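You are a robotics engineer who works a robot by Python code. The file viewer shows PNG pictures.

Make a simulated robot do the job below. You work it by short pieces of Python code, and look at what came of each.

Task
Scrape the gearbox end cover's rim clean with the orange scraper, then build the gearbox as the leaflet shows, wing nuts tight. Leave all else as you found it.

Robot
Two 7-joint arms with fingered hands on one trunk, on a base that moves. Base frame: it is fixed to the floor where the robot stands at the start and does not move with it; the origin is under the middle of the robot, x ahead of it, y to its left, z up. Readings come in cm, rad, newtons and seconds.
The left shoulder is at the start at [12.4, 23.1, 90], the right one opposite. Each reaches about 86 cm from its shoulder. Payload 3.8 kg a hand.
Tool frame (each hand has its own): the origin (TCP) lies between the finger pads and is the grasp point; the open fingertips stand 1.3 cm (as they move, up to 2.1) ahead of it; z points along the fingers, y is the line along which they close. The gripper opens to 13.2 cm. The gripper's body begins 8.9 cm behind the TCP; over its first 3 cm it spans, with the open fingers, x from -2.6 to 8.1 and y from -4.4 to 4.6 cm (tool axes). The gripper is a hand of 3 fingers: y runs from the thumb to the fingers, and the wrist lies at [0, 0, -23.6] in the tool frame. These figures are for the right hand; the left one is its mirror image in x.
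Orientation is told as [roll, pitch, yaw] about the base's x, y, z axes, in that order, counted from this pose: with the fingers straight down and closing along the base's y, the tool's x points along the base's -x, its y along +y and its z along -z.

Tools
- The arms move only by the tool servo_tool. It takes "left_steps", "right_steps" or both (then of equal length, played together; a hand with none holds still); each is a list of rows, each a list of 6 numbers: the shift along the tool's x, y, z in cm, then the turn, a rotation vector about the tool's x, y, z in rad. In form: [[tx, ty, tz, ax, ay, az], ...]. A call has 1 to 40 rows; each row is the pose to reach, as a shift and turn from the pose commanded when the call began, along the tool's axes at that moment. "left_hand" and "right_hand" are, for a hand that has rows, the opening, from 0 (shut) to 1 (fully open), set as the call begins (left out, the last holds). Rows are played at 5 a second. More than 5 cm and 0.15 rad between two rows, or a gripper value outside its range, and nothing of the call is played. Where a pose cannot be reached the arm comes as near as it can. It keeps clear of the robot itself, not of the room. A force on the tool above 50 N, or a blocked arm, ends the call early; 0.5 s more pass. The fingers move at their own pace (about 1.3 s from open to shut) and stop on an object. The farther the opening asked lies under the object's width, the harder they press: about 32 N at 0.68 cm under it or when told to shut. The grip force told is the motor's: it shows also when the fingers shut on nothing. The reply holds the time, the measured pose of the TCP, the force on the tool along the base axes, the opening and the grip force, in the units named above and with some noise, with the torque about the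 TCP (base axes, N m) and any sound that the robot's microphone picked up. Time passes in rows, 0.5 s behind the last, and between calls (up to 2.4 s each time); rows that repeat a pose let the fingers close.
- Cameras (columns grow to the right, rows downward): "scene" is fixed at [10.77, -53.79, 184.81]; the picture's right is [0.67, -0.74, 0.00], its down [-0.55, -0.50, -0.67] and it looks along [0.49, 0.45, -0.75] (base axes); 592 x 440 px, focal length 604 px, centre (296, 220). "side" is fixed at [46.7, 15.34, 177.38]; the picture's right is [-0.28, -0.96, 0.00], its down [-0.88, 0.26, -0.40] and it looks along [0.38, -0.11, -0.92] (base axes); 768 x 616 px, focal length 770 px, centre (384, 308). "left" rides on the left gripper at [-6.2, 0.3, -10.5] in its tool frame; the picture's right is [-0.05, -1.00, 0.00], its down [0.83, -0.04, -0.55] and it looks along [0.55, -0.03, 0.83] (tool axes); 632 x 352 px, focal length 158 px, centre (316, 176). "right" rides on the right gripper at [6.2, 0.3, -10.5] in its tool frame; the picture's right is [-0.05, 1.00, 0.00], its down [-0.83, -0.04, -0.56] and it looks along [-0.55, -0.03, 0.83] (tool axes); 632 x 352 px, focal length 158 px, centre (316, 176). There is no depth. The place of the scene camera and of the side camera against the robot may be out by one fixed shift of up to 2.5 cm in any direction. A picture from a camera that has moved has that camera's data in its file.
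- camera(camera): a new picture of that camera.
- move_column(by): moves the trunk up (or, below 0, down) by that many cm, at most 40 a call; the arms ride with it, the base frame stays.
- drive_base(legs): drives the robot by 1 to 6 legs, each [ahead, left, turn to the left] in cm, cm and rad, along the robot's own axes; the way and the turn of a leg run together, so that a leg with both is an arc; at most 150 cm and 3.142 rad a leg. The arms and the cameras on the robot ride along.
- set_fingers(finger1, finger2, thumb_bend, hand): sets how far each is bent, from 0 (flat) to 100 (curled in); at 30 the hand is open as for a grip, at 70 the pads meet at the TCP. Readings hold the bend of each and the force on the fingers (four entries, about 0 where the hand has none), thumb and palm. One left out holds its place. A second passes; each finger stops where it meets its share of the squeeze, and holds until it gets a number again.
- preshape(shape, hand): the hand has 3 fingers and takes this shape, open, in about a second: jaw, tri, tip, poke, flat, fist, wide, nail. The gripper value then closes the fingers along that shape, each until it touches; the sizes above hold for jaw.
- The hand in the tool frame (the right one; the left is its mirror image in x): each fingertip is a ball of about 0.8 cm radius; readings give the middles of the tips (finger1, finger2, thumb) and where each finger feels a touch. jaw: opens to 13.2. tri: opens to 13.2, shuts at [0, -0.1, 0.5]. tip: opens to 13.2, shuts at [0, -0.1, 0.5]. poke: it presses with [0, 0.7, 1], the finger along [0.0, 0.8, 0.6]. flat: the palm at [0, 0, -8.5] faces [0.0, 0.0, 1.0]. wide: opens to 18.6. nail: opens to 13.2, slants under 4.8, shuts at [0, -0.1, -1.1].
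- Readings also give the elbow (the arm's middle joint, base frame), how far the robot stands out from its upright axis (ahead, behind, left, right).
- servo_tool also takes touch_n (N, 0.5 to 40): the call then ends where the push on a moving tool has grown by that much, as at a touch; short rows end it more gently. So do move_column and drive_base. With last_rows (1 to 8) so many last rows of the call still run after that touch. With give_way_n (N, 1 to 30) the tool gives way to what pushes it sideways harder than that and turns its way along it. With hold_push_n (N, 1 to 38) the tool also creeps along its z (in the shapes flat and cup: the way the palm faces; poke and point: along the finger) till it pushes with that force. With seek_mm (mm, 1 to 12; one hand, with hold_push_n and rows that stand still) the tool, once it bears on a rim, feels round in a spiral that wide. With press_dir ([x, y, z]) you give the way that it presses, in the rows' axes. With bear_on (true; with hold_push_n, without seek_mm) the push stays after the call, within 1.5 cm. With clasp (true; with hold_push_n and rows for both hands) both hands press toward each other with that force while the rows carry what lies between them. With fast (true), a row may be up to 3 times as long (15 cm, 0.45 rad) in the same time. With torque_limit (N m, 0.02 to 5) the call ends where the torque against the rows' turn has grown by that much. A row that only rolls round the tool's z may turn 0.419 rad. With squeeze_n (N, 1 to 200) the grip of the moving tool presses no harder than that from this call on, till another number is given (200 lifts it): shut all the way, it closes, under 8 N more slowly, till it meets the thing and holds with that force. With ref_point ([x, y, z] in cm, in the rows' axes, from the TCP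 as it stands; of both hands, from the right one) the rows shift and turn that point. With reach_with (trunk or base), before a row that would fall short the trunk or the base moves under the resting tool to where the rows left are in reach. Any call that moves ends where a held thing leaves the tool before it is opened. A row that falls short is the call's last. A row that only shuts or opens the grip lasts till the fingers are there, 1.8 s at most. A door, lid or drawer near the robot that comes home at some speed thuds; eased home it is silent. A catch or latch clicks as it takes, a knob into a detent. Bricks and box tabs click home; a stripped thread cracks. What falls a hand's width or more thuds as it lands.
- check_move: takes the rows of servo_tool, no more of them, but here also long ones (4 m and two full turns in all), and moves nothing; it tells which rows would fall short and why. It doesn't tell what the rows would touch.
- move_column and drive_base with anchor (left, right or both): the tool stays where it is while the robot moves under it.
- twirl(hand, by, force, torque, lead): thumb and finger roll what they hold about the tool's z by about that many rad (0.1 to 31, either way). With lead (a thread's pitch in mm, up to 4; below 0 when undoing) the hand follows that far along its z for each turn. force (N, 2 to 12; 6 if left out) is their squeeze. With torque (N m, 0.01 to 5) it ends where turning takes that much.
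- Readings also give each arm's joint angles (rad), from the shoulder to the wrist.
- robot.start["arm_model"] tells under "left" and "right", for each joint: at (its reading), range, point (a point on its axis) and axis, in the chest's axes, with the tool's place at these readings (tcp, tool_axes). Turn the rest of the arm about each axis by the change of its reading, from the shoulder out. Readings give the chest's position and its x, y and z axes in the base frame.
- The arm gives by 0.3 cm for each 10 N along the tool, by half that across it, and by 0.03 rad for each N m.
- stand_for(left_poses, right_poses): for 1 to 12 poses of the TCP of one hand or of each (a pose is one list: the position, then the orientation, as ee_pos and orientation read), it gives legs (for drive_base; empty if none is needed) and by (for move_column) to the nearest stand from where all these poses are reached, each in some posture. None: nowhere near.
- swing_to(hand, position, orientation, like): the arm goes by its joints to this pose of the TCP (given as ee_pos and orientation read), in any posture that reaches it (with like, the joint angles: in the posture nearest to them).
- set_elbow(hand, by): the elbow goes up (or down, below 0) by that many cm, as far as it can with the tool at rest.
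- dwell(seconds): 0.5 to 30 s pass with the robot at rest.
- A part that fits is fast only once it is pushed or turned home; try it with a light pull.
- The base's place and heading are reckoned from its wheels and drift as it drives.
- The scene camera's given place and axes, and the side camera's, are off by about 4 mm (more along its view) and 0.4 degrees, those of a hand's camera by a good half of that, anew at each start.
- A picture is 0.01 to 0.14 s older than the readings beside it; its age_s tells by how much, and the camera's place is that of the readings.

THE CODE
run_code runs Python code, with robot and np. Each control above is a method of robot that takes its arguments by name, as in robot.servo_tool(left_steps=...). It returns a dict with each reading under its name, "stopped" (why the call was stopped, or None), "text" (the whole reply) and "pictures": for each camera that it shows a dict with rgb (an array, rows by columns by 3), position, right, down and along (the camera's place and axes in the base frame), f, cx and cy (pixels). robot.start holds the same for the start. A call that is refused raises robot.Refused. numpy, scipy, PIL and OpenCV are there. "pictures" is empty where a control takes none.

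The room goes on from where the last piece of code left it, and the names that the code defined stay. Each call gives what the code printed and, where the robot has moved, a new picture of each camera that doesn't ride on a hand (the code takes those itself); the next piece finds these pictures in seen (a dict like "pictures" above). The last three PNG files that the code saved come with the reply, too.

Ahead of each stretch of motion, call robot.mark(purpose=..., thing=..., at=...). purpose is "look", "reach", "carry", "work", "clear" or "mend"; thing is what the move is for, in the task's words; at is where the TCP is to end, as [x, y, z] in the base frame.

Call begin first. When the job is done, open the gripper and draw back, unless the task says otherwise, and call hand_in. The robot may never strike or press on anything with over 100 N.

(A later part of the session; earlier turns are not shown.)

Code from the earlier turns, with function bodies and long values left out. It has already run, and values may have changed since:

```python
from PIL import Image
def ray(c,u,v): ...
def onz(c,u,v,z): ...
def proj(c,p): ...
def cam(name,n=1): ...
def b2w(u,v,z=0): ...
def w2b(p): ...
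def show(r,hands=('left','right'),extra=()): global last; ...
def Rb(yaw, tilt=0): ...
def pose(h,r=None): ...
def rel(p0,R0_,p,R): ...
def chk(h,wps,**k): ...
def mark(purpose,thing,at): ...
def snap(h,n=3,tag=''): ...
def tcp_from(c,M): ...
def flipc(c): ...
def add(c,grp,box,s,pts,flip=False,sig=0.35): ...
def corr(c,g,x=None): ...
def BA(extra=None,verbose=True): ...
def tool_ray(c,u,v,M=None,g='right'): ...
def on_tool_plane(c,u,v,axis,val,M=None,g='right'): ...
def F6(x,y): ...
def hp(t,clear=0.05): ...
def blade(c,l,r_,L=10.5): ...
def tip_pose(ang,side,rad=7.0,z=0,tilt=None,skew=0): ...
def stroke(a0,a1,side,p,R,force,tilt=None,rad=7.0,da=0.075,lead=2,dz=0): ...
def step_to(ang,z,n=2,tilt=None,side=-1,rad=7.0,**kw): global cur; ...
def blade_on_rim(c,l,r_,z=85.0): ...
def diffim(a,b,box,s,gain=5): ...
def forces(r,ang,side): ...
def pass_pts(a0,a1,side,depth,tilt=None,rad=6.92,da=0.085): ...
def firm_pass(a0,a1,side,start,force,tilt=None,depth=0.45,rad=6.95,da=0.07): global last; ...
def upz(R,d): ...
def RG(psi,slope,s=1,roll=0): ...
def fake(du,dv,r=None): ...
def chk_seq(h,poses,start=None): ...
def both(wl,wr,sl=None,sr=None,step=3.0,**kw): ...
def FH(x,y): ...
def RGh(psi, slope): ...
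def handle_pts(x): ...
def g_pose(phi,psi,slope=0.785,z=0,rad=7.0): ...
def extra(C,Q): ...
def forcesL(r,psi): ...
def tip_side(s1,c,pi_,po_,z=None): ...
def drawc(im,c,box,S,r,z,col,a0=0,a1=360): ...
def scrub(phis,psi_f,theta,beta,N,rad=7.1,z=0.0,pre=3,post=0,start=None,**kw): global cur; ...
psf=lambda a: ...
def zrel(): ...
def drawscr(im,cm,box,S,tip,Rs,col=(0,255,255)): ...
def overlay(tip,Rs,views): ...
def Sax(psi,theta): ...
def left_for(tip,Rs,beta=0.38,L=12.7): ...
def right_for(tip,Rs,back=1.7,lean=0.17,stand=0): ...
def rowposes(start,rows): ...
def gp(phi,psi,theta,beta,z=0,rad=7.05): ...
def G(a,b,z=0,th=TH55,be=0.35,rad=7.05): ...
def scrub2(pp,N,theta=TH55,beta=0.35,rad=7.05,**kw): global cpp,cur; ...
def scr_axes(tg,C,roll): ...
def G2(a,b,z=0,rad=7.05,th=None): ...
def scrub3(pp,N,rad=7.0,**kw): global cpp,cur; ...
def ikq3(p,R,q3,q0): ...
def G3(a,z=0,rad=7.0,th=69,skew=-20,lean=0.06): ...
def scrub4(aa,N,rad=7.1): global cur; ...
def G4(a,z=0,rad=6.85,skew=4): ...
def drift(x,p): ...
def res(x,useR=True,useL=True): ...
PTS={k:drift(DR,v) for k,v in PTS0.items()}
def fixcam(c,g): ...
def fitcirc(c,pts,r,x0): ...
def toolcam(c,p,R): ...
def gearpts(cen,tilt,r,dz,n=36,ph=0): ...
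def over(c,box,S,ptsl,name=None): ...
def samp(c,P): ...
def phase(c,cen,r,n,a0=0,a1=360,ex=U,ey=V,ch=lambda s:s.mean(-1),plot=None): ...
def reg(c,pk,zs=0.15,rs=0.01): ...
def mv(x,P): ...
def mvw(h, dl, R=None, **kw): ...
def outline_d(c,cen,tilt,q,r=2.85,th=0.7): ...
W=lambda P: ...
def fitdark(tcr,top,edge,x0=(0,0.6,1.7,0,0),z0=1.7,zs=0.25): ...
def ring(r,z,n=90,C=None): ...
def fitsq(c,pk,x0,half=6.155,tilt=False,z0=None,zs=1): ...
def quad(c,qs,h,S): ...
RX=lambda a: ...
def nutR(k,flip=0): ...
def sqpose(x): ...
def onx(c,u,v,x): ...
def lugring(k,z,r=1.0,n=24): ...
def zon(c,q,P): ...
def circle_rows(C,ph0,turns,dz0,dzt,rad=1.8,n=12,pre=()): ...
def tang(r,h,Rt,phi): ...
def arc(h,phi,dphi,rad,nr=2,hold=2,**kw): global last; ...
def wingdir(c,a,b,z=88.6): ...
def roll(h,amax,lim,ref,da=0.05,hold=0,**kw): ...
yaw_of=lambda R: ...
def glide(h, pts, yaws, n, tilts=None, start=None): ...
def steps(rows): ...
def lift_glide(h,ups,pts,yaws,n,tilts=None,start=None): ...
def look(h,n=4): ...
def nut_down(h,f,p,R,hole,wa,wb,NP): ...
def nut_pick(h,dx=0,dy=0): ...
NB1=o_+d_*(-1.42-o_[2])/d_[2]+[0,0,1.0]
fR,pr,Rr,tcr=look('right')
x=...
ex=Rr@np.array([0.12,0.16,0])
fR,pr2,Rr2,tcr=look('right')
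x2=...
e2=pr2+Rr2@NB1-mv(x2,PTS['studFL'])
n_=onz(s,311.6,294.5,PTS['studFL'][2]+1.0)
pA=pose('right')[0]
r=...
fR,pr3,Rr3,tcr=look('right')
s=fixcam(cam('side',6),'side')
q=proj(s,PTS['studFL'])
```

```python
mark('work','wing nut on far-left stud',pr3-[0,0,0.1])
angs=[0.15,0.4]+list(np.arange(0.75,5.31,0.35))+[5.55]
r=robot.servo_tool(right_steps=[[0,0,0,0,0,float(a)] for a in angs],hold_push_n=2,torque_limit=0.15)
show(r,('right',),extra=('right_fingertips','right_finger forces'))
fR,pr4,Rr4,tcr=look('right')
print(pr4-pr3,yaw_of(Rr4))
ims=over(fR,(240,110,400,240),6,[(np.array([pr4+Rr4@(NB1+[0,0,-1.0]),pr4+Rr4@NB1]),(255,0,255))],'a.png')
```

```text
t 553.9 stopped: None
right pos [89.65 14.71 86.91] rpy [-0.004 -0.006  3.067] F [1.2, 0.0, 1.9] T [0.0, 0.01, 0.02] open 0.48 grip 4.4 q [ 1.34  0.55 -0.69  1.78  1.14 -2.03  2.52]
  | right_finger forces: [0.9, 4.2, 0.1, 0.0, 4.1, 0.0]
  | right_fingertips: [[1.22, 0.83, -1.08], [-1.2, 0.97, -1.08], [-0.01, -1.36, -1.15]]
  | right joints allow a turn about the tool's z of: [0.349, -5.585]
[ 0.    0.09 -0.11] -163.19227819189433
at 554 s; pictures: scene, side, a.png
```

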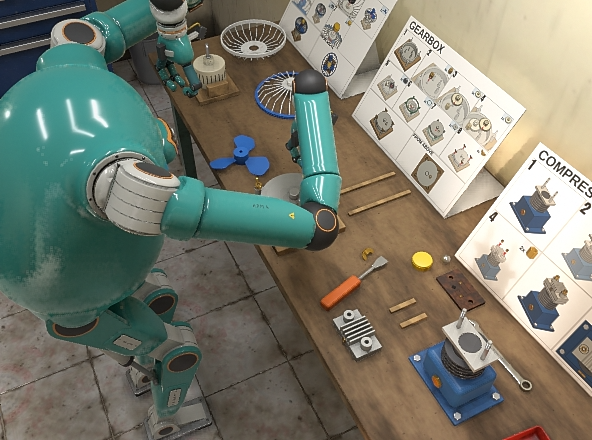

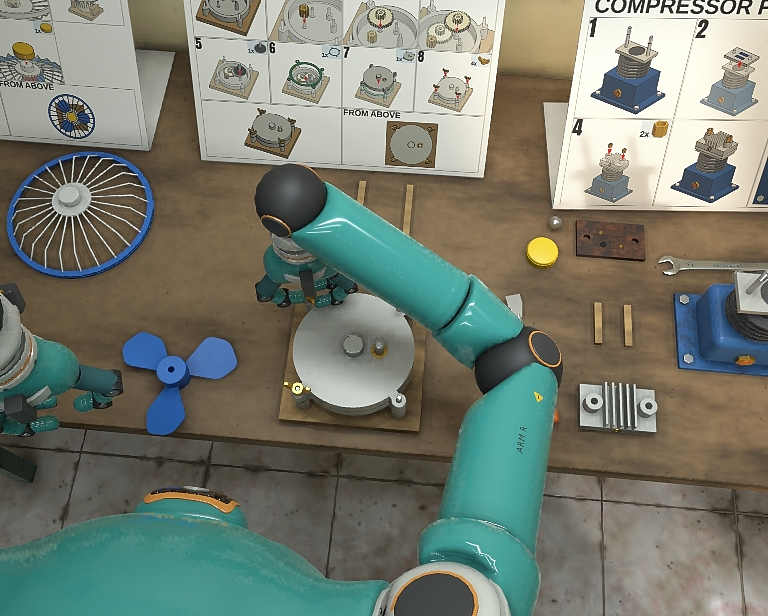

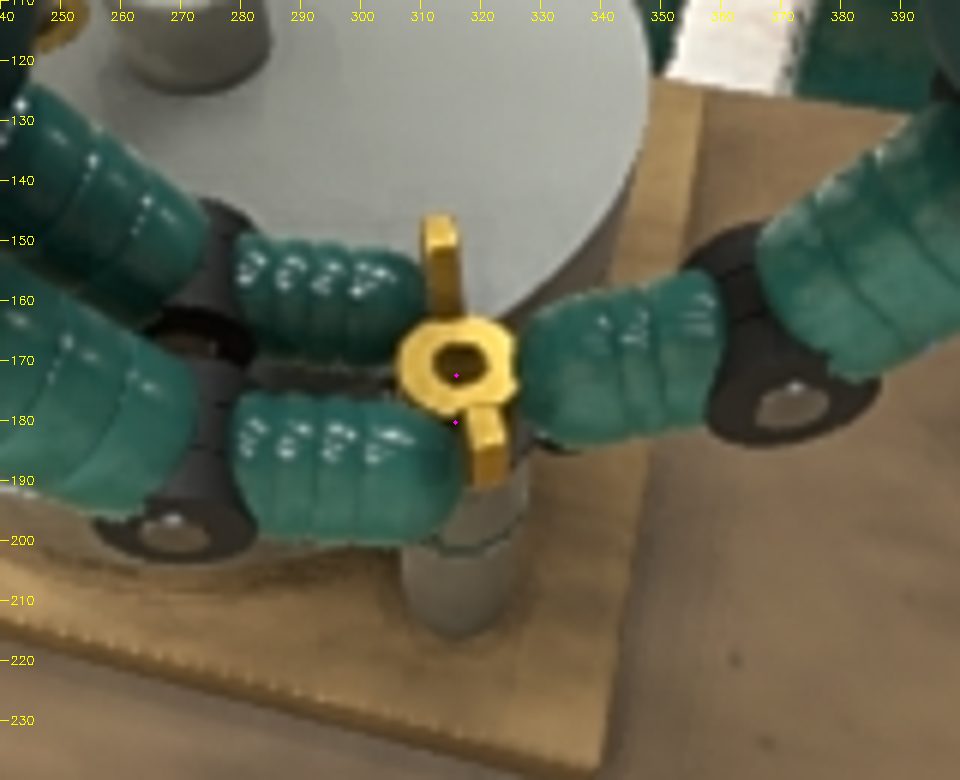

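```python
print('leaflet foot',w2b(onz(s,400,172,80.17)))
BR=np.array([0.18,0.2,0])
o_,d_=ray(fR,316.6,170.5);o_=Rr4.T@(o_-pr4);d_=Rr4.T@d_;nb=o_+d_*(-1.45-o_[2])/d_[2];print(nb)
FLarm=(pr4+pose('right')[0]+pr3)/3+Rr4@(np.r_[nb[:2],0]-BR);FLarm[2]=0;print(FLarm,w2b(FLarm))
mark('clear','wing nut on far-left stud',pr4+[0,0,3.5])
r=mvw('right',[[0,0,0],[0,0,0],[0,0,0.6],[0,0,1.8],[0,0,3.0],[0,0,3.5]],right_hand=0.2,squeeze_n=32)
yw=-128;Rt=Rb(np.radians(yw));TH_T=np.array([0,-7.58,0.35])
tip=FLarm+1.8*b2w(np.cos(np.radians(119)),np.sin(np.radians(119)),0)+[0,0,90.0]
tgt=tip-Rt@TH_T
rows=glide('right',[tgt],[yw],8);print(steps(rows),tgt)
mark('reach','wing nut on far-left stud',tgt)
r=robot.servo_tool(right_steps=rows,right_hand=1.0);show(r,('right',),extra=('right_fingertips',))
fR,pr,Rr,tcr=look('right')
Image.fromarray(over(fR,(340,110,500,250),6,[(np.array([FLarm+[0,0,88.3],pr+Rr@(TH_T+BR)]),(255,0,0))])).save('a.png')
```

```text
leaflet foot [103.1   36.23  80.17]
[ 0.14  0.2  -1.45]
[89.56 14.77  0.  ] [78.24 46.01  0.  ]
t 556.6 stopped: None
right pos [89.59 14.75 90.37] rpy [-0.002 -0.005  3.067] F [0.3, 0.0, -0.2] T [-0.01, -0.02, 0.0] open 2.5 grip 0.1 q [ 1.47  0.64 -0.78  1.79  1.31 -1.97  2.59]
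  | right_finger forces: [0.0, 0.0, 0.0, 0.0, 0.1, 0.1]
  | right_fingertips: [[1.26, 2.11, -1.12], [-1.17, 2.17, -1.03], [-0.02, -2.37, -1.14]]
  | right joints allow a turn about the tool's z of: [0.349, -5.585]
  bench [78.28 46.01 90.37]
(0.94, 0.097) [93.21 10.05 90.35]
t 558.6 stopped: None
right pos [93.39 10.22 90.29] rpy [-0.002  0.001 -2.601] F [0.1, 0.0, 0.4] T [-0.03, 0.01, -0.01] open 13.16 grip 0.1 q [ 1.65  0.8  -1.02  1.63  1.46 -1.73  1.83]
  | right_fingertips: [[1.21, 7.33, 0.46], [-1.28, 7.43, 0.56], [0.03, -7.5, 0.36]]
  | right joints allow a turn about the tool's z of: [1.222, -4.712]
at 559 s; pictures: scene, side, a.png
```

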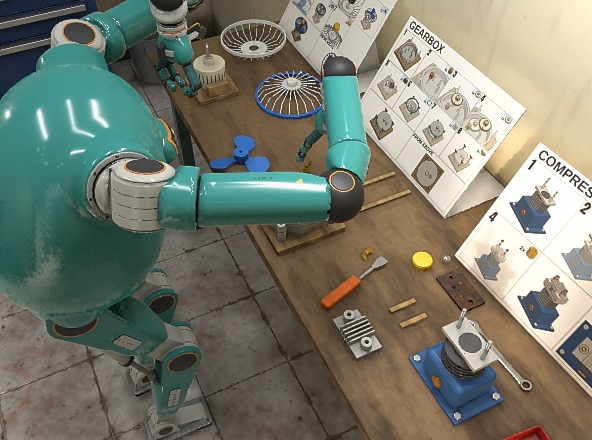

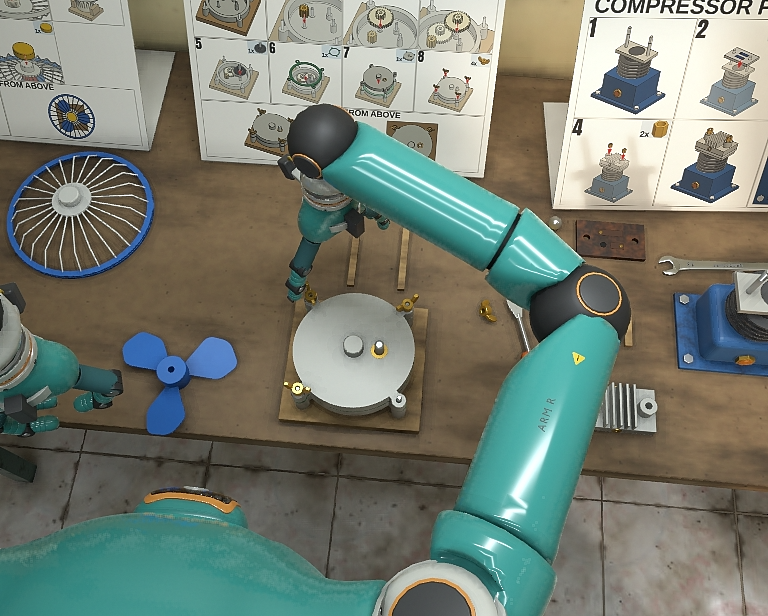

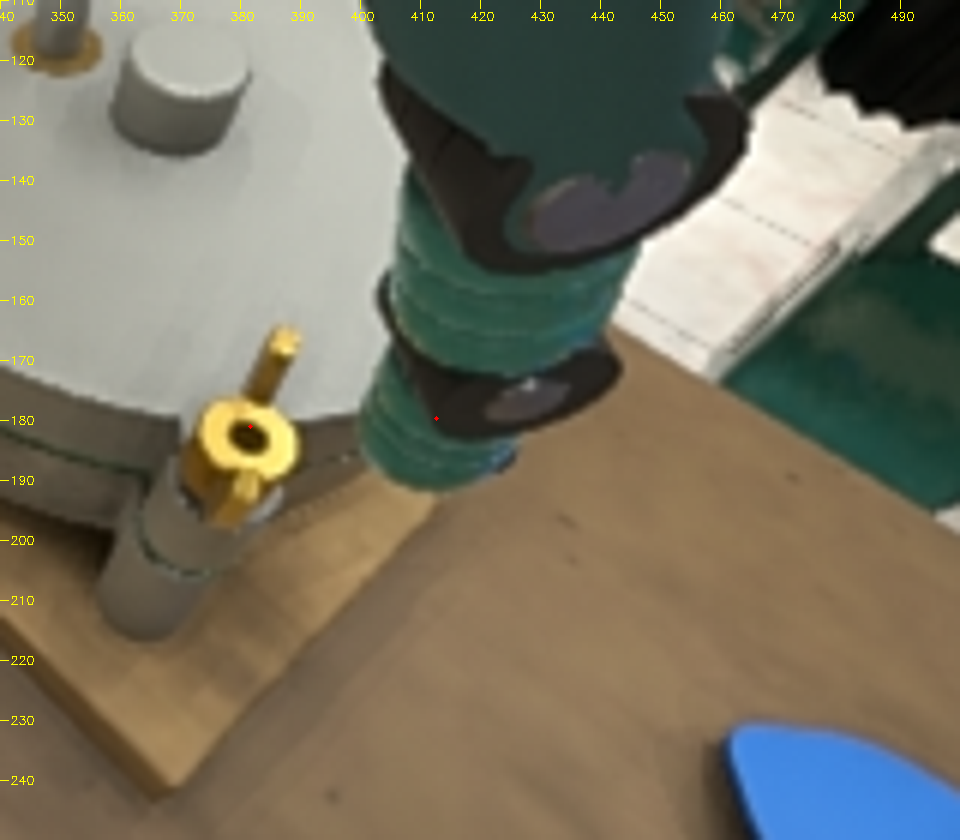

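```python
n0=onz(fR,381.5,182.7,88.3-0.1);print(n0,FLarm)
th=pr+Rr@(TH_T+BR)
C=(Rr.T@(n0-th));print('C',C,'thumb',th)
C=(C[:2]+(Rt.T@(FLarm-(tgt+Rt@TH_T)))[:2])/2;print(C,np.linalg.norm(C))
ph0=np.arctan2(-C[1],-C[0]);dz0=1.6
rows=circle_rows(C,ph0,3.8,dz0,0.1,rad=1.82,n=10,pre=[[0,0,0.7,0,0,0],[C[0]+1.82*np.cos(ph0),C[1]+1.82*np.sin(ph0),dz0,0,0,0]])
mark('work','wing nut on far-left stud',tgt-[0,0,1.95])
r=robot.servo_tool(right_steps=rows,touch_n=7);show(r,('right',),extra=('right_fingertips','right_finger forces'))
fR,pr,Rr,tcr=look('right')
Image.fromarray(over(fR,(340,110,500,250),6,[(np.array([FLarm+[0,0,87.9],pr+Rr@(TH_T+BR)]),(255,0,0))])).save('a.png')
s=fixcam(cam('side',6),'side');q=proj(s,PTS['studFL'])
over(s,(int(q[0])-30,int(q[1])-30,int(q[0])+30,int(q[1])+30),12,[(np.array([PTS['studFL']+[0,0,z] for z in (0.25,)]),(0,255,0))],'b.png');
```

```text
[89.66 14.8  88.2 ] [89.56 14.77  0.  ]
C [-0.9   1.6   1.77] thumb [89.61 16.64 89.98]
[-0.8   1.63] 1.8176128811815275
t 576.5 stopped: stopped in row 40 (right hand): the force on the tool changed by as much as was asked; the commanded pose now lies on the row's line, as far along as the tool got
right pos [92.95  7.06 89.76] rpy [-0.027  0.025 -2.67 ] F [0.6, 0.1, 2.6] T [0.16, 0.11, -0.05] open 13.2 grip 0.1 q [ 1.59  0.87 -1.    1.64  1.47 -1.69  1.82]
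  | right_finger forces: [0.0, 0.0, 0.0, 0.0, 0.1, 0.1]
  | right_fingertips: [[1.21, 7.33, 0.46], [-1.28, 7.43, 0.56], [0.01, -7.57, 0.46]]
  | right joints allow a turn about the tool's z of: [1.222, -4.712]
  | stopped in row 40 (right hand): the force on the tool changed by as much as was asked; the commanded pose now lies on the row's line, as far along as the tool got
at 577 s; pictures: scene, side, a.png, b.png
```

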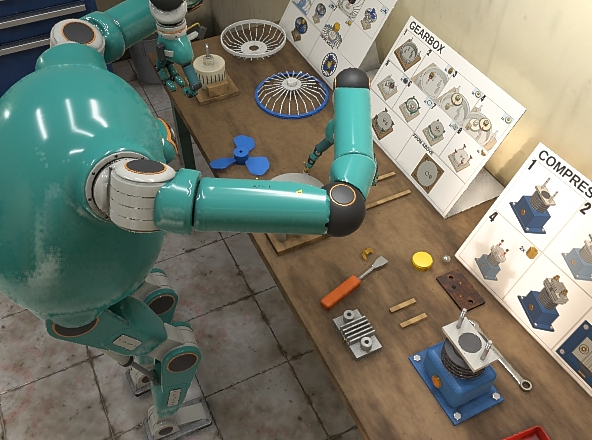

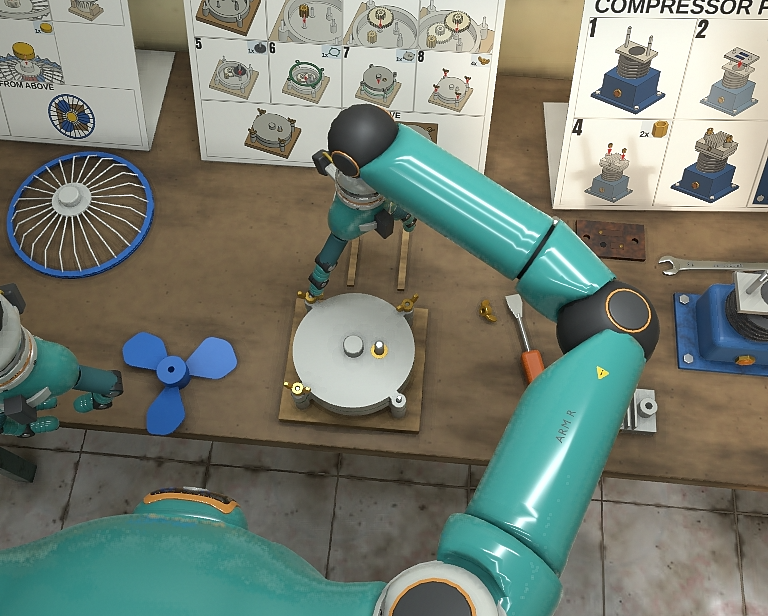

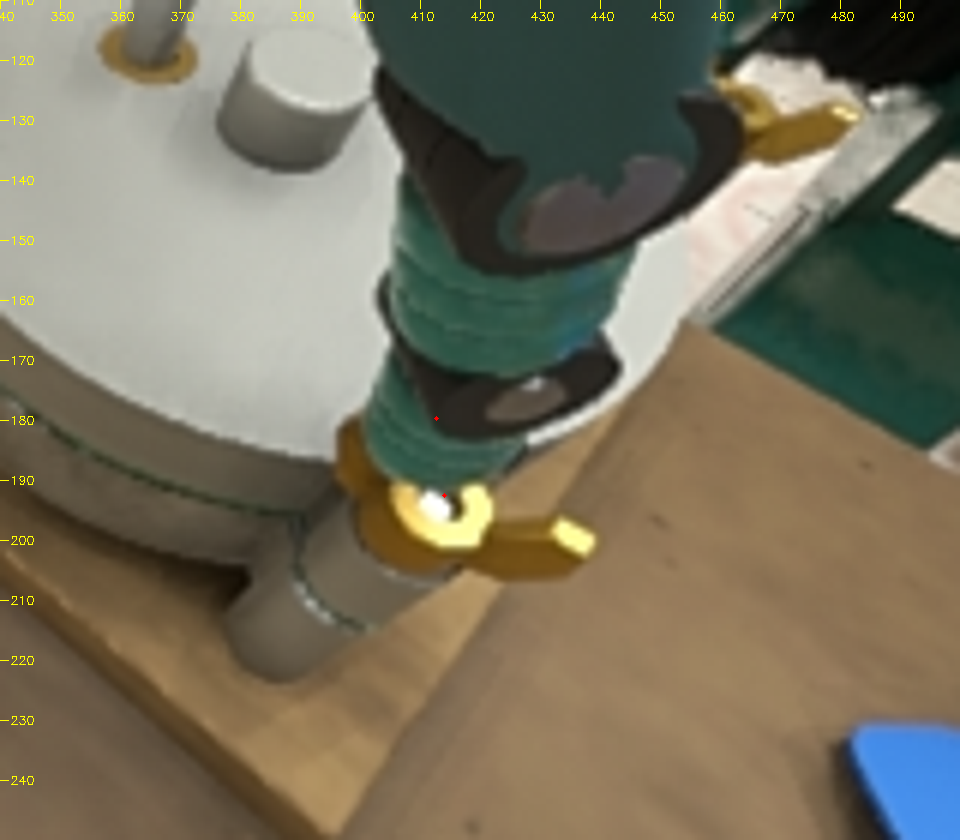

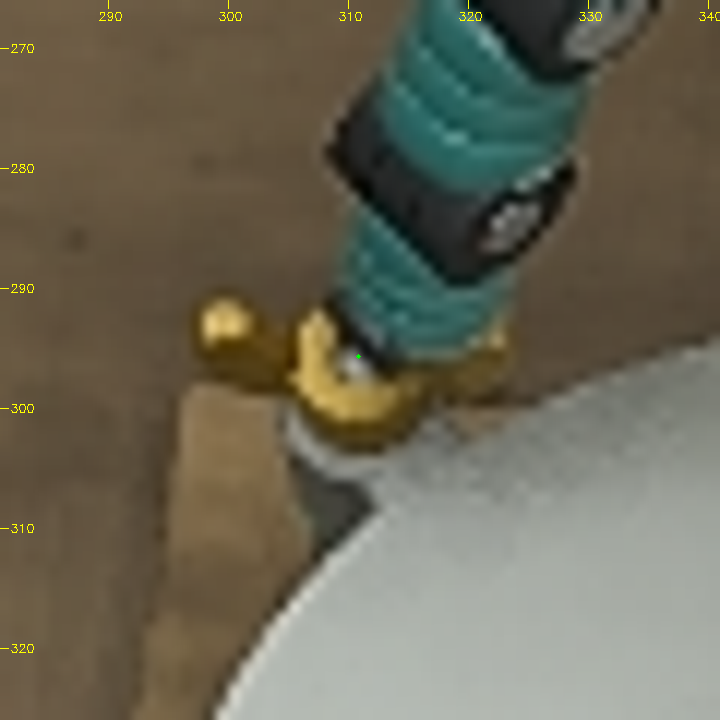

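```python
p0,R0c=pose('right')
mark('clear','wing nut on far-left stud',p0+[0,0,1.0])
r=mvw('right',[[0,0,0.5],[0,0,1.1]])
s=fixcam(cam('side',6),'side');q=proj(s,PTS['studFL'])
over(s,(int(q[0])-30,int(q[1])-30,int(q[0])+30,int(q[1])+30),12,[],'b.png');
wd=wingdir(s,(299.7,292.7),(322.0,294.3));print('wing',wd)
yw=wd-70-180;Rt=Rb(np.radians(yw));NC=np.array([0.6,-0.1,0])
tgt=FLarm-Rt@NC+[0,0,89.2]
rows=glide('right',[tgt+[0.4,-0.7,1.0],tgt],[yw+4,yw],9);print(steps(rows),yw)
mark('reach','wing nut on far-left stud',tgt)
r=robot.servo_tool(right_steps=rows+[rows[-1]],right_hand=0.12);show(r,('right',),extra=('right_fingertips',))
fR,pr,Rr,tcr=look('right')
Image.fromarray(over(fR,(270,140,370,230),9,[(np.array([FLarm+[0,0,87.85]]),(255,0,0)),(np.array([pr+Rr@np.array([0.78,0.12,pr[2]-87.85])]),(0,255,0))])).save('a.png')
```

```text
t 577.4 stopped: None
right pos [92.79  7.13 90.7 ] rpy [-0.015  0.025 -2.661] F [-0.1, -0.6, 0.2] T [0.0, 0.03, 0.0] open 13.12 grip 0.1 q [ 1.61  0.88 -1.    1.65  1.48 -1.71  1.81]
  | right_finger forces: [0.0, 0.0, 0.0, 0.0, 0.0, 0.1]
  | right_fingertips: [[1.21, 7.33, 0.46], [-1.28, 7.43, 0.56], [-0.09, -7.49, 0.4]]
  | right joints allow a turn about the tool's z of: [1.222, -4.712]
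  bench [84.   40.05 90.7 ]
wing 90.05837589803528
(1.27, 0.071) -159.94162410196472
t 579.8 stopped: None
right pos [89.1  14.65 89.05] rpy [-0.001  0.001  3.126] F [-0.3, 0.2, 0.0] T [0.0, 0.0, -0.02] open 1.85 grip 8.2 q [ 1.59  0.77 -1.01  1.82  1.44 -1.75  2.58]
  | right_fingertips: [[1.22, 1.63, -1.05], [-1.15, 1.6, -0.99], [-0.03, -1.92, -1.17]]
  | right joints allow a turn about the tool's z of: [0.349, -5.585]
at 580 s; pictures: scene, side, b.png, a.png
```

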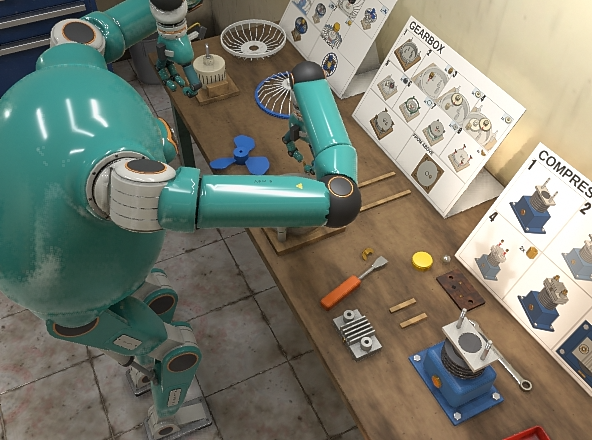

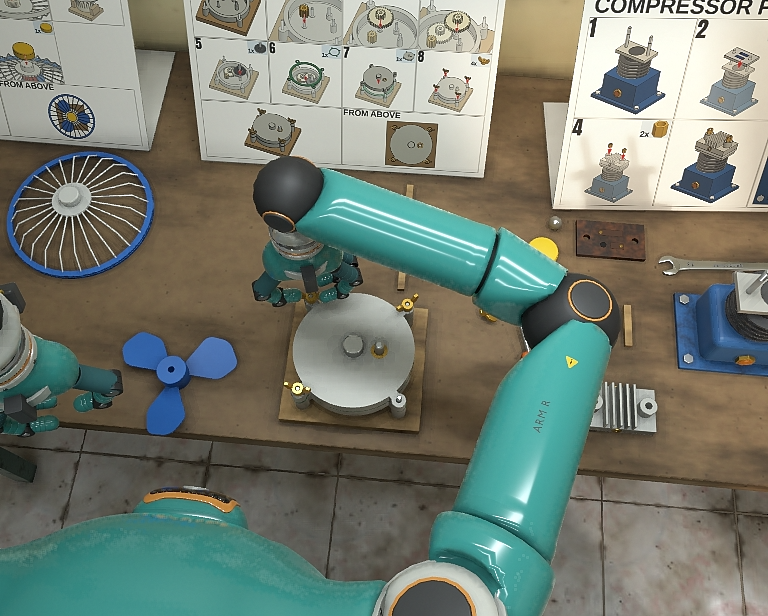

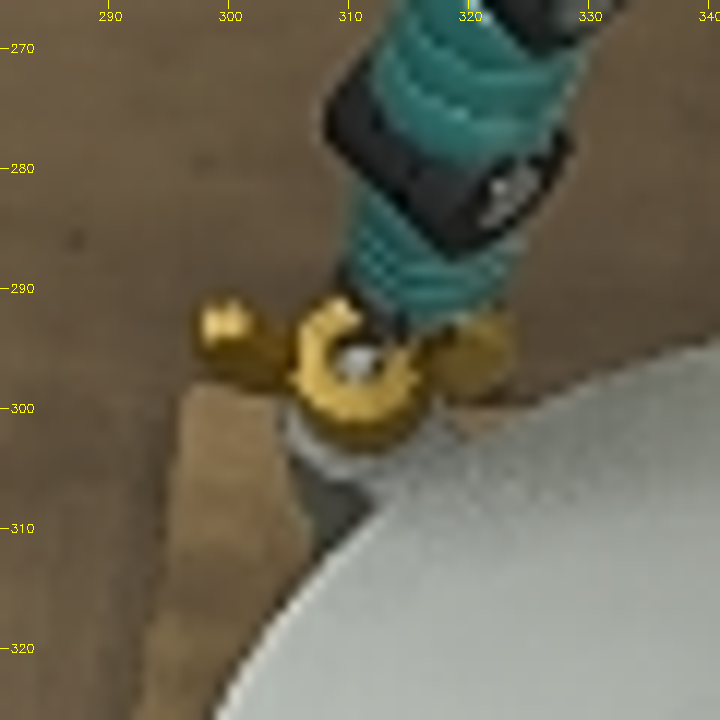

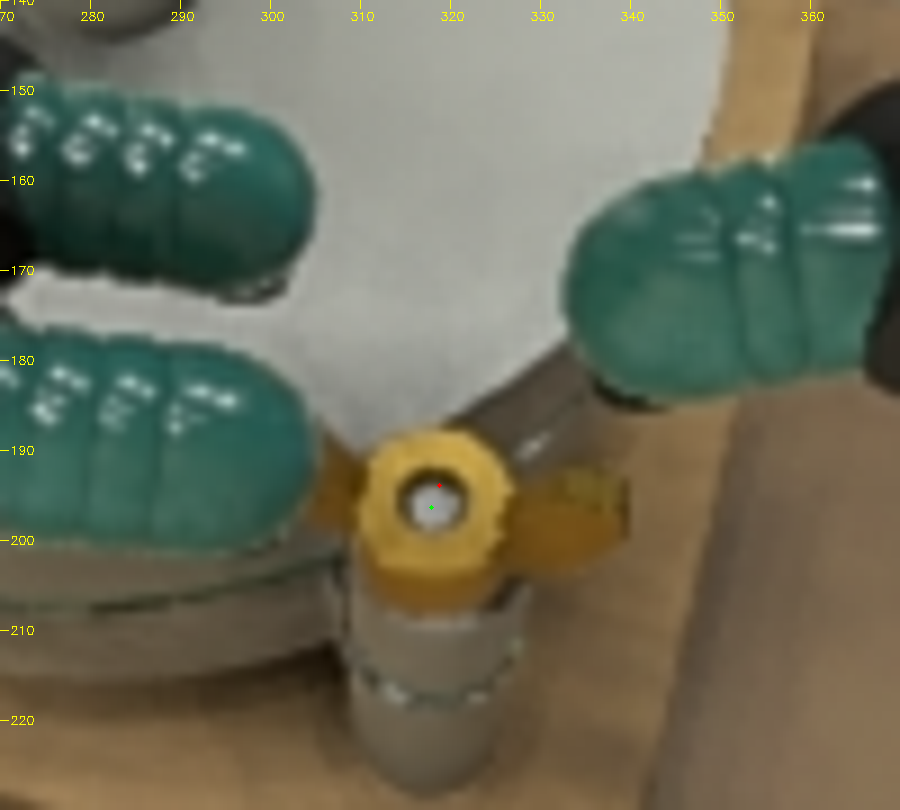

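```python
mark('reach','wing nut on far-left stud',tgt-[0,0,2.1])
r=robot.servo_tool(right_steps=[[-0.03,-0.02,z,0,0,0] for z in (0.45,0.9,1.35,1.75,2.05)],touch_n=3);show(r,('right',),extra=('right_fingertips','right_finger forces'))
fR,pr,Rr,tcr=look('right')
Image.fromarray(over(fR,(270,140,370,230),9,[(np.array([pr+Rr@np.array([0.78,0.12,pr[2]-87.85])]),(0,255,0))])).save('a.png')
if r['stopped'] is None:
    mark('work','wing nut on far-left stud',pose('right')[0])
    r=roll('right',0.36,0.45,(0.6,-0.1,0),da=0.04,hold=2)
    fR,pr,Rr,tcr=look('right')
    Image.fromarray(over(fR,(270,140,370,230),9,[(np.array([pr+Rr@np.array([0.78,0.12,pr[2]-87.85])]),(0,255,0))])).save('b.png')
```

```text
t 581.3 stopped: None
right pos [88.91 14.66 87.09] rpy [-0.001  0.     3.129] F [0.1, -0.1, 0.1] T [0.02, -0.03, 0.02] open 1.53 grip 0.1 q [ 1.57  0.76 -1.05  1.82  1.41 -1.71  2.58]
  | right_finger forces: [0.1, 0.0, 0.1, 0.0, 0.0, 0.1]
  | right_fingertips: [[1.13, 1.66, -1.12], [-1.19, 1.56, -1.05], [0.07, -1.6, -1.19]]
  | right joints allow a turn about the tool's z of: [0.524, -5.585]
t 582.9 stopped: stopped in row 5 (right hand): the torque grew by the amount asked; the commanded pose is now the measured one
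right pos [88.98 14.81 87.09] rpy [-0.002 -0.001  2.977] F [-1.7, 0.2, -0.5] T [0.0, -0.05, 0.1] open 1.54 grip 0.0 q [ 1.56  0.76 -1.04  1.82  1.4  -1.72  2.73]
  | right_finger forces: [0.1, 0.1, 0.1, 0.0, 0.1, 0.0]
  | right_fingertips: [[1.13, 1.66, -1.12], [-1.19, 1.56, -1.05], [0.07, -1.6, -1.19]]
  | right joints allow a turn about the tool's z of: [0.349, -5.76]
  | stopped in row 5 (right hand): the torque grew by the amount asked; the commanded pose is now the measured one
  turned 8.7
at 583 s; pictures: scene, side, a.png, b.png
```

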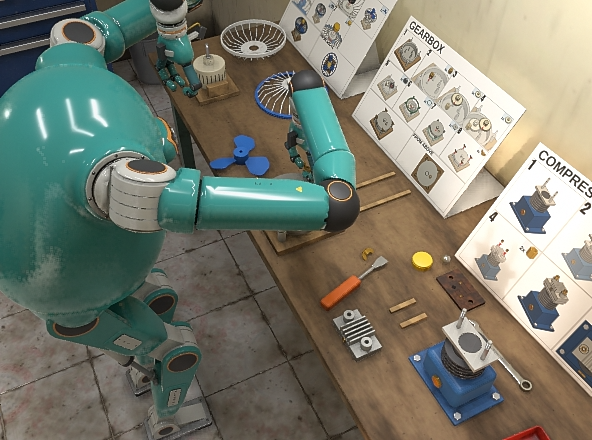

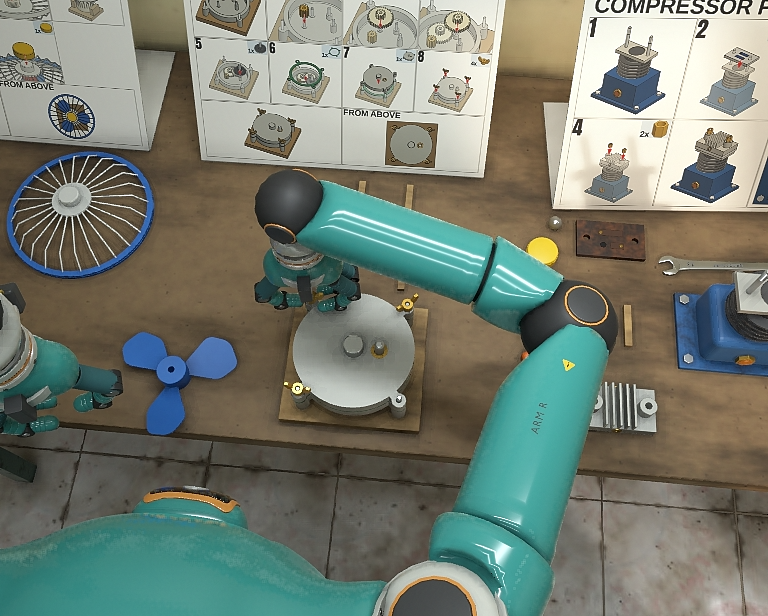

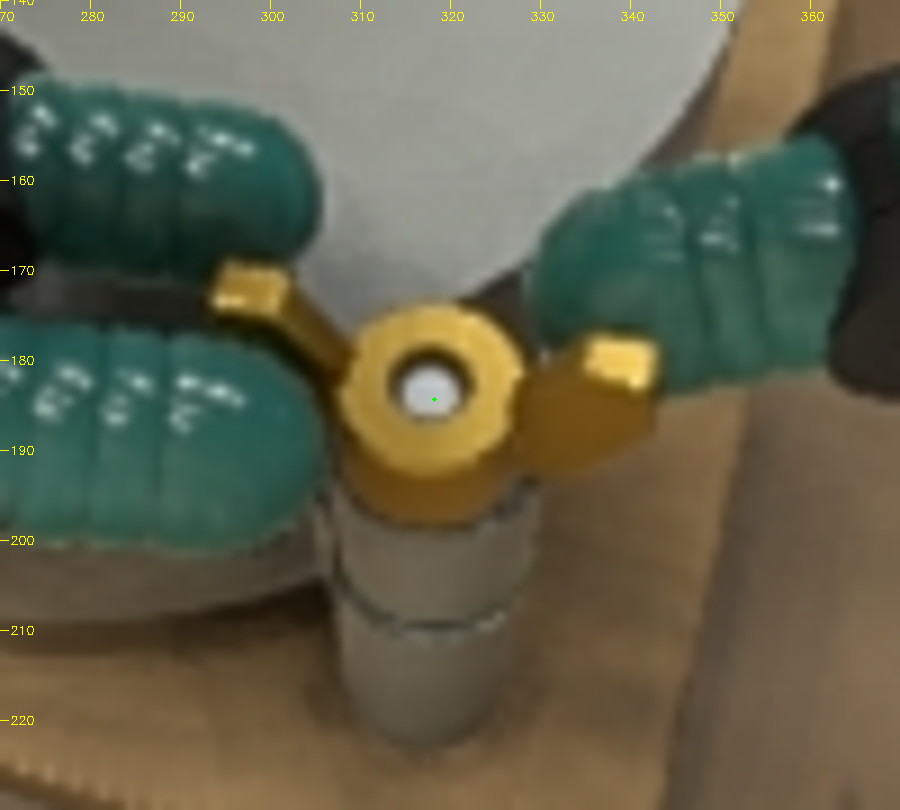

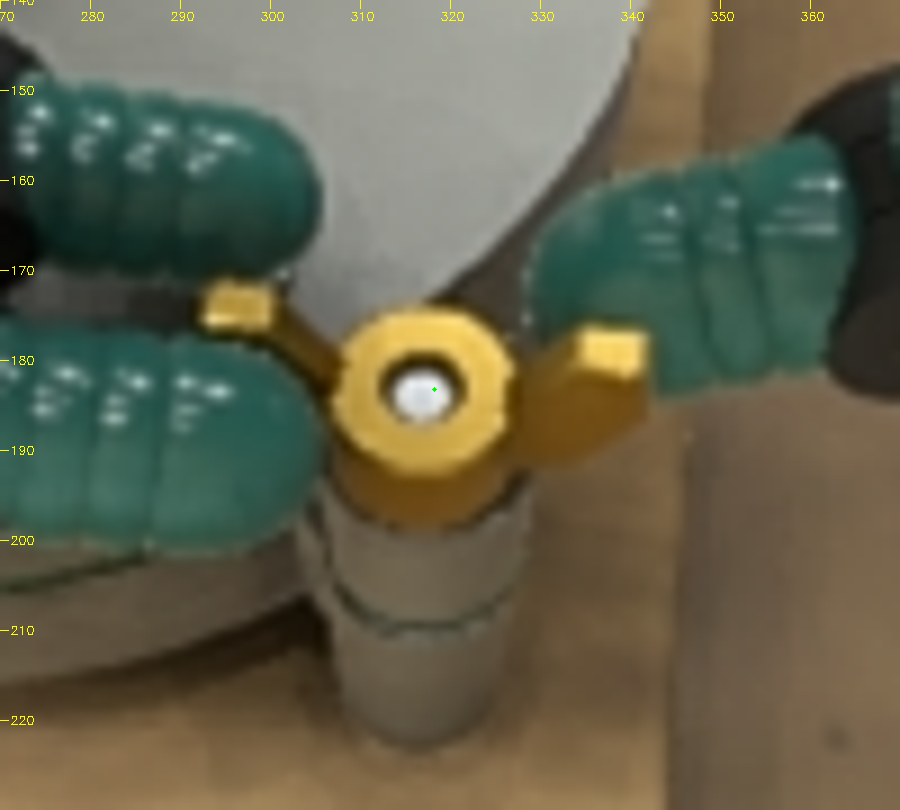

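```python
FRarm=b2w(78.2,33.55,0)
wd=wingdir(s,(398.7,306.8),(416.1,295.8));wd=(wd+90)%180-90;print(wd)
yw=wd-70;Rt=Rb(np.radians(yw));tgt=FRarm-Rt@NC+[0,0,89.2]
rows=lift_glide('right',[0.05,0.8,1.9,3.0],[b2w(78.6,43,90.8),tgt+b2w(0.1,2.2,1.1),tgt],[-158,yw-5,yw],12)
for i in range(len(rows)): rows[i][5]-=0.09*(1 if i<4 else max(0,1-(i-3)/5))
print(steps(rows))
mark('reach','wing nut on far-right stud',tgt)
r=robot.servo_tool(right_steps=rows);show(r,('right',),extra=('right_fingertips',))
fR,pr,Rr,tcr=look('right')
Image.fromarray(over(fR,(270,140,370,230),9,[(np.array([FRarm+[0,0,87.85]]),(255,0,0)),(np.array([pr+Rr@np.array([0.78,0.12,pr[2]-87.85])]),(0,255,0))])).save('a.png')
Image.fromarray(over(fR,(0,0,632,352),2,[])).save('b.png')
```

```text
-50.901145264690456
(1.49, 0.114)
t 586.4 stopped: None
right pos [84.75  2.62 89.16] rpy [ 0.004 -0.005 -2.479] F [0.3, -0.3, 0.7] T [-0.02, -0.01, 0.03] open 1.54 grip 0.2 q [ 1.45  1.11 -0.93  1.96  1.5  -1.7   1.69]
  | right_fingertips: [[1.13, 1.66, -1.12], [-1.19, 1.56, -1.05], [0.07, -1.6, -1.19]]
  | right joints allow a turn about the tool's z of: [1.222, -4.538]
at 586 s; pictures: scene, side, a.png, b.png
```

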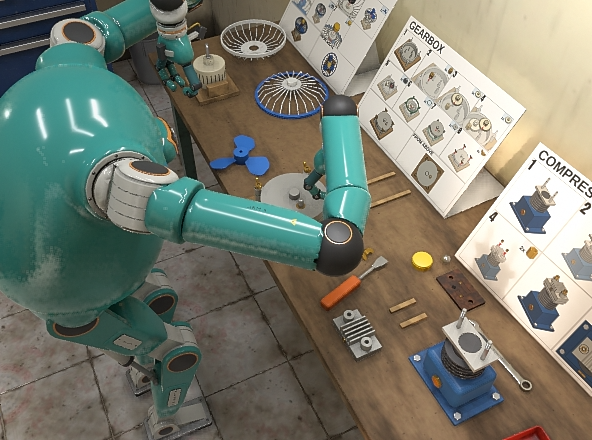

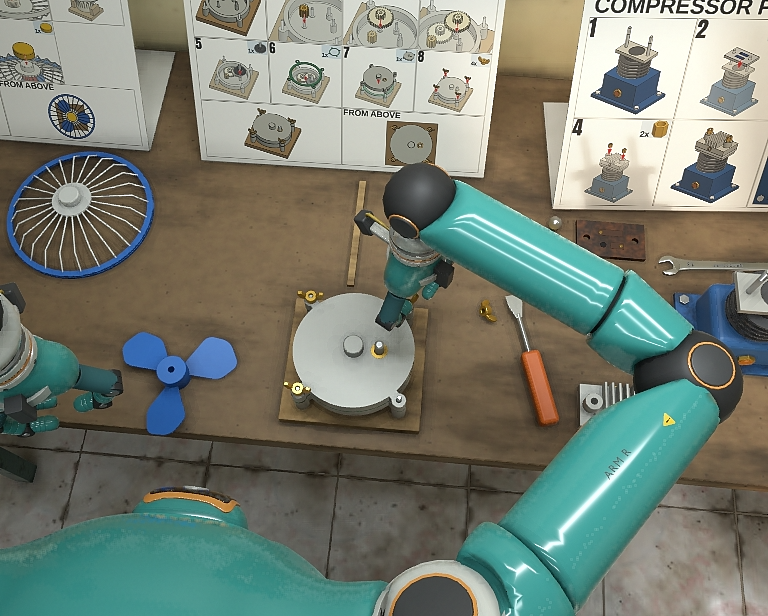

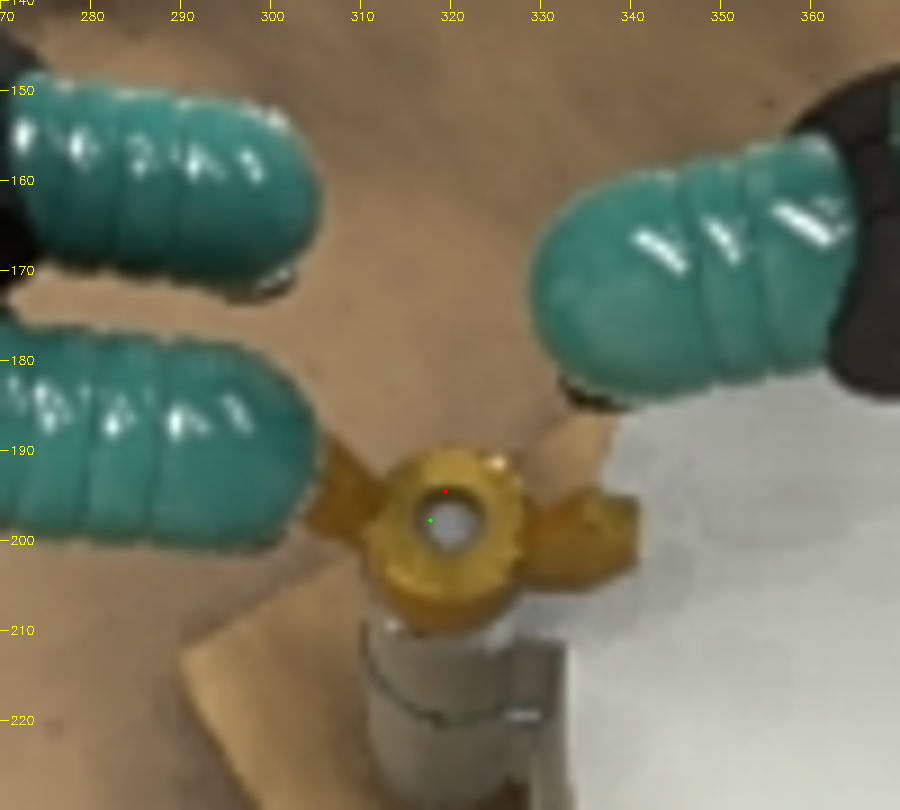

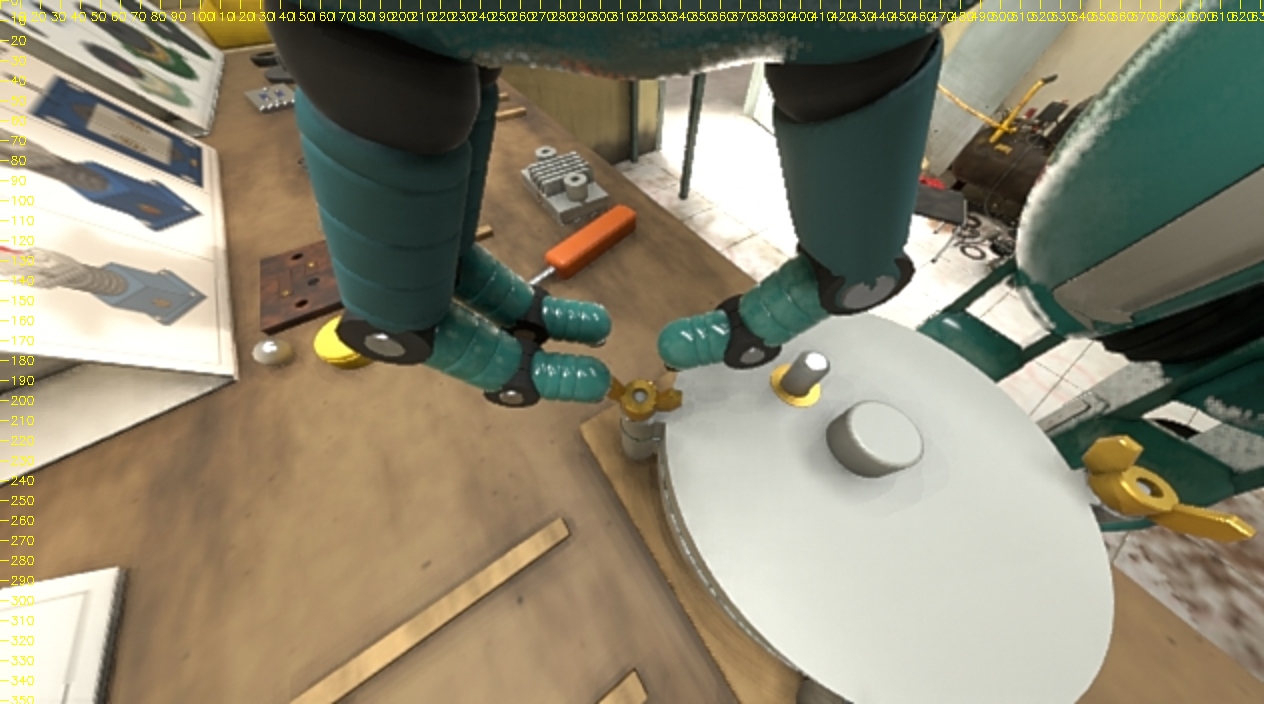

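```python
mark('reach','wing nut on far-right stud',tgt-[0,0,2.1])
r=robot.servo_tool(right_steps=[[0.0,-0.13*min(1,z/0.6),z,0,0,0] for z in (0.45,0.9,1.35,1.75,2.1)],touch_n=3);show(r,('right',),extra=('right_fingertips','right_finger forces'))
fR,pr,Rr,tcr=look('right')
Image.fromarray(over(fR,(270,140,370,230),9,[(np.array([pr+Rr@np.array([0.78,0.12,pr[2]-87.85])]),(0,255,0))])).save('a.png')
if r['stopped'] is None:
    mark('work','wing nut on far-right stud',pose('right')[0])
    r=roll('right',1.1,0.6,(0.6,-0.1,0),da=0.04,hold=2)
    fR,pr,Rr,tcr=look('right')
    Image.fromarray(over(fR,(270,140,370,230),9,[(np.array([pr+Rr@np.array([0.78,0.12,pr[2]-87.85])]),(0,255,0))])).save('b.png')
```

```text
t 587.9 stopped: None
right pos [84.67  2.76 86.98] rpy [ 0.004 -0.005 -2.481] F [-1.2, -0.5, -0.6] T [-0.02, -0.03, -0.01] open 1.54 grip 0.1 q [ 1.43  1.11 -0.97  1.96  1.46 -1.65  1.69]
  | right_finger forces: [0.0, 0.1, 0.1, 0.0, 0.0, 0.1]
  | right_fingertips: [[1.13, 1.66, -1.12], [-1.19, 1.56, -1.05], [0.07, -1.6, -1.19]]
  | right joints allow a turn about the tool's z of: [1.222, -4.712]
t 590.4 stopped: stopped in row 6 (right hand): the torque grew by the amount asked; the commanded pose is now the measured one
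right pos [84.57  2.94 87.06] rpy [ 0.002 -0.002 -2.643] F [-0.1, -0.4, -1.0] T [0.0, 0.02, 0.2] open 1.5 grip 0.0 q [ 1.42  1.1  -0.96  1.96  1.46 -1.66  1.86]
  | right_finger forces: [0.1, 0.0, 0.1, 0.1, 0.0, 0.0]
  | right_fingertips: [[1.13, 1.66, -1.12], [-1.19, 1.56, -1.05], [0.07, -1.6, -1.19]]
  | right joints allow a turn about the tool's z of: [1.222, -4.887]
  | stopped in row 6 (right hand): the torque grew by the amount asked; the commanded pose is now the measured one
  turned 9.3
at 590 s; pictures: scene, side, a.png, b.png
```

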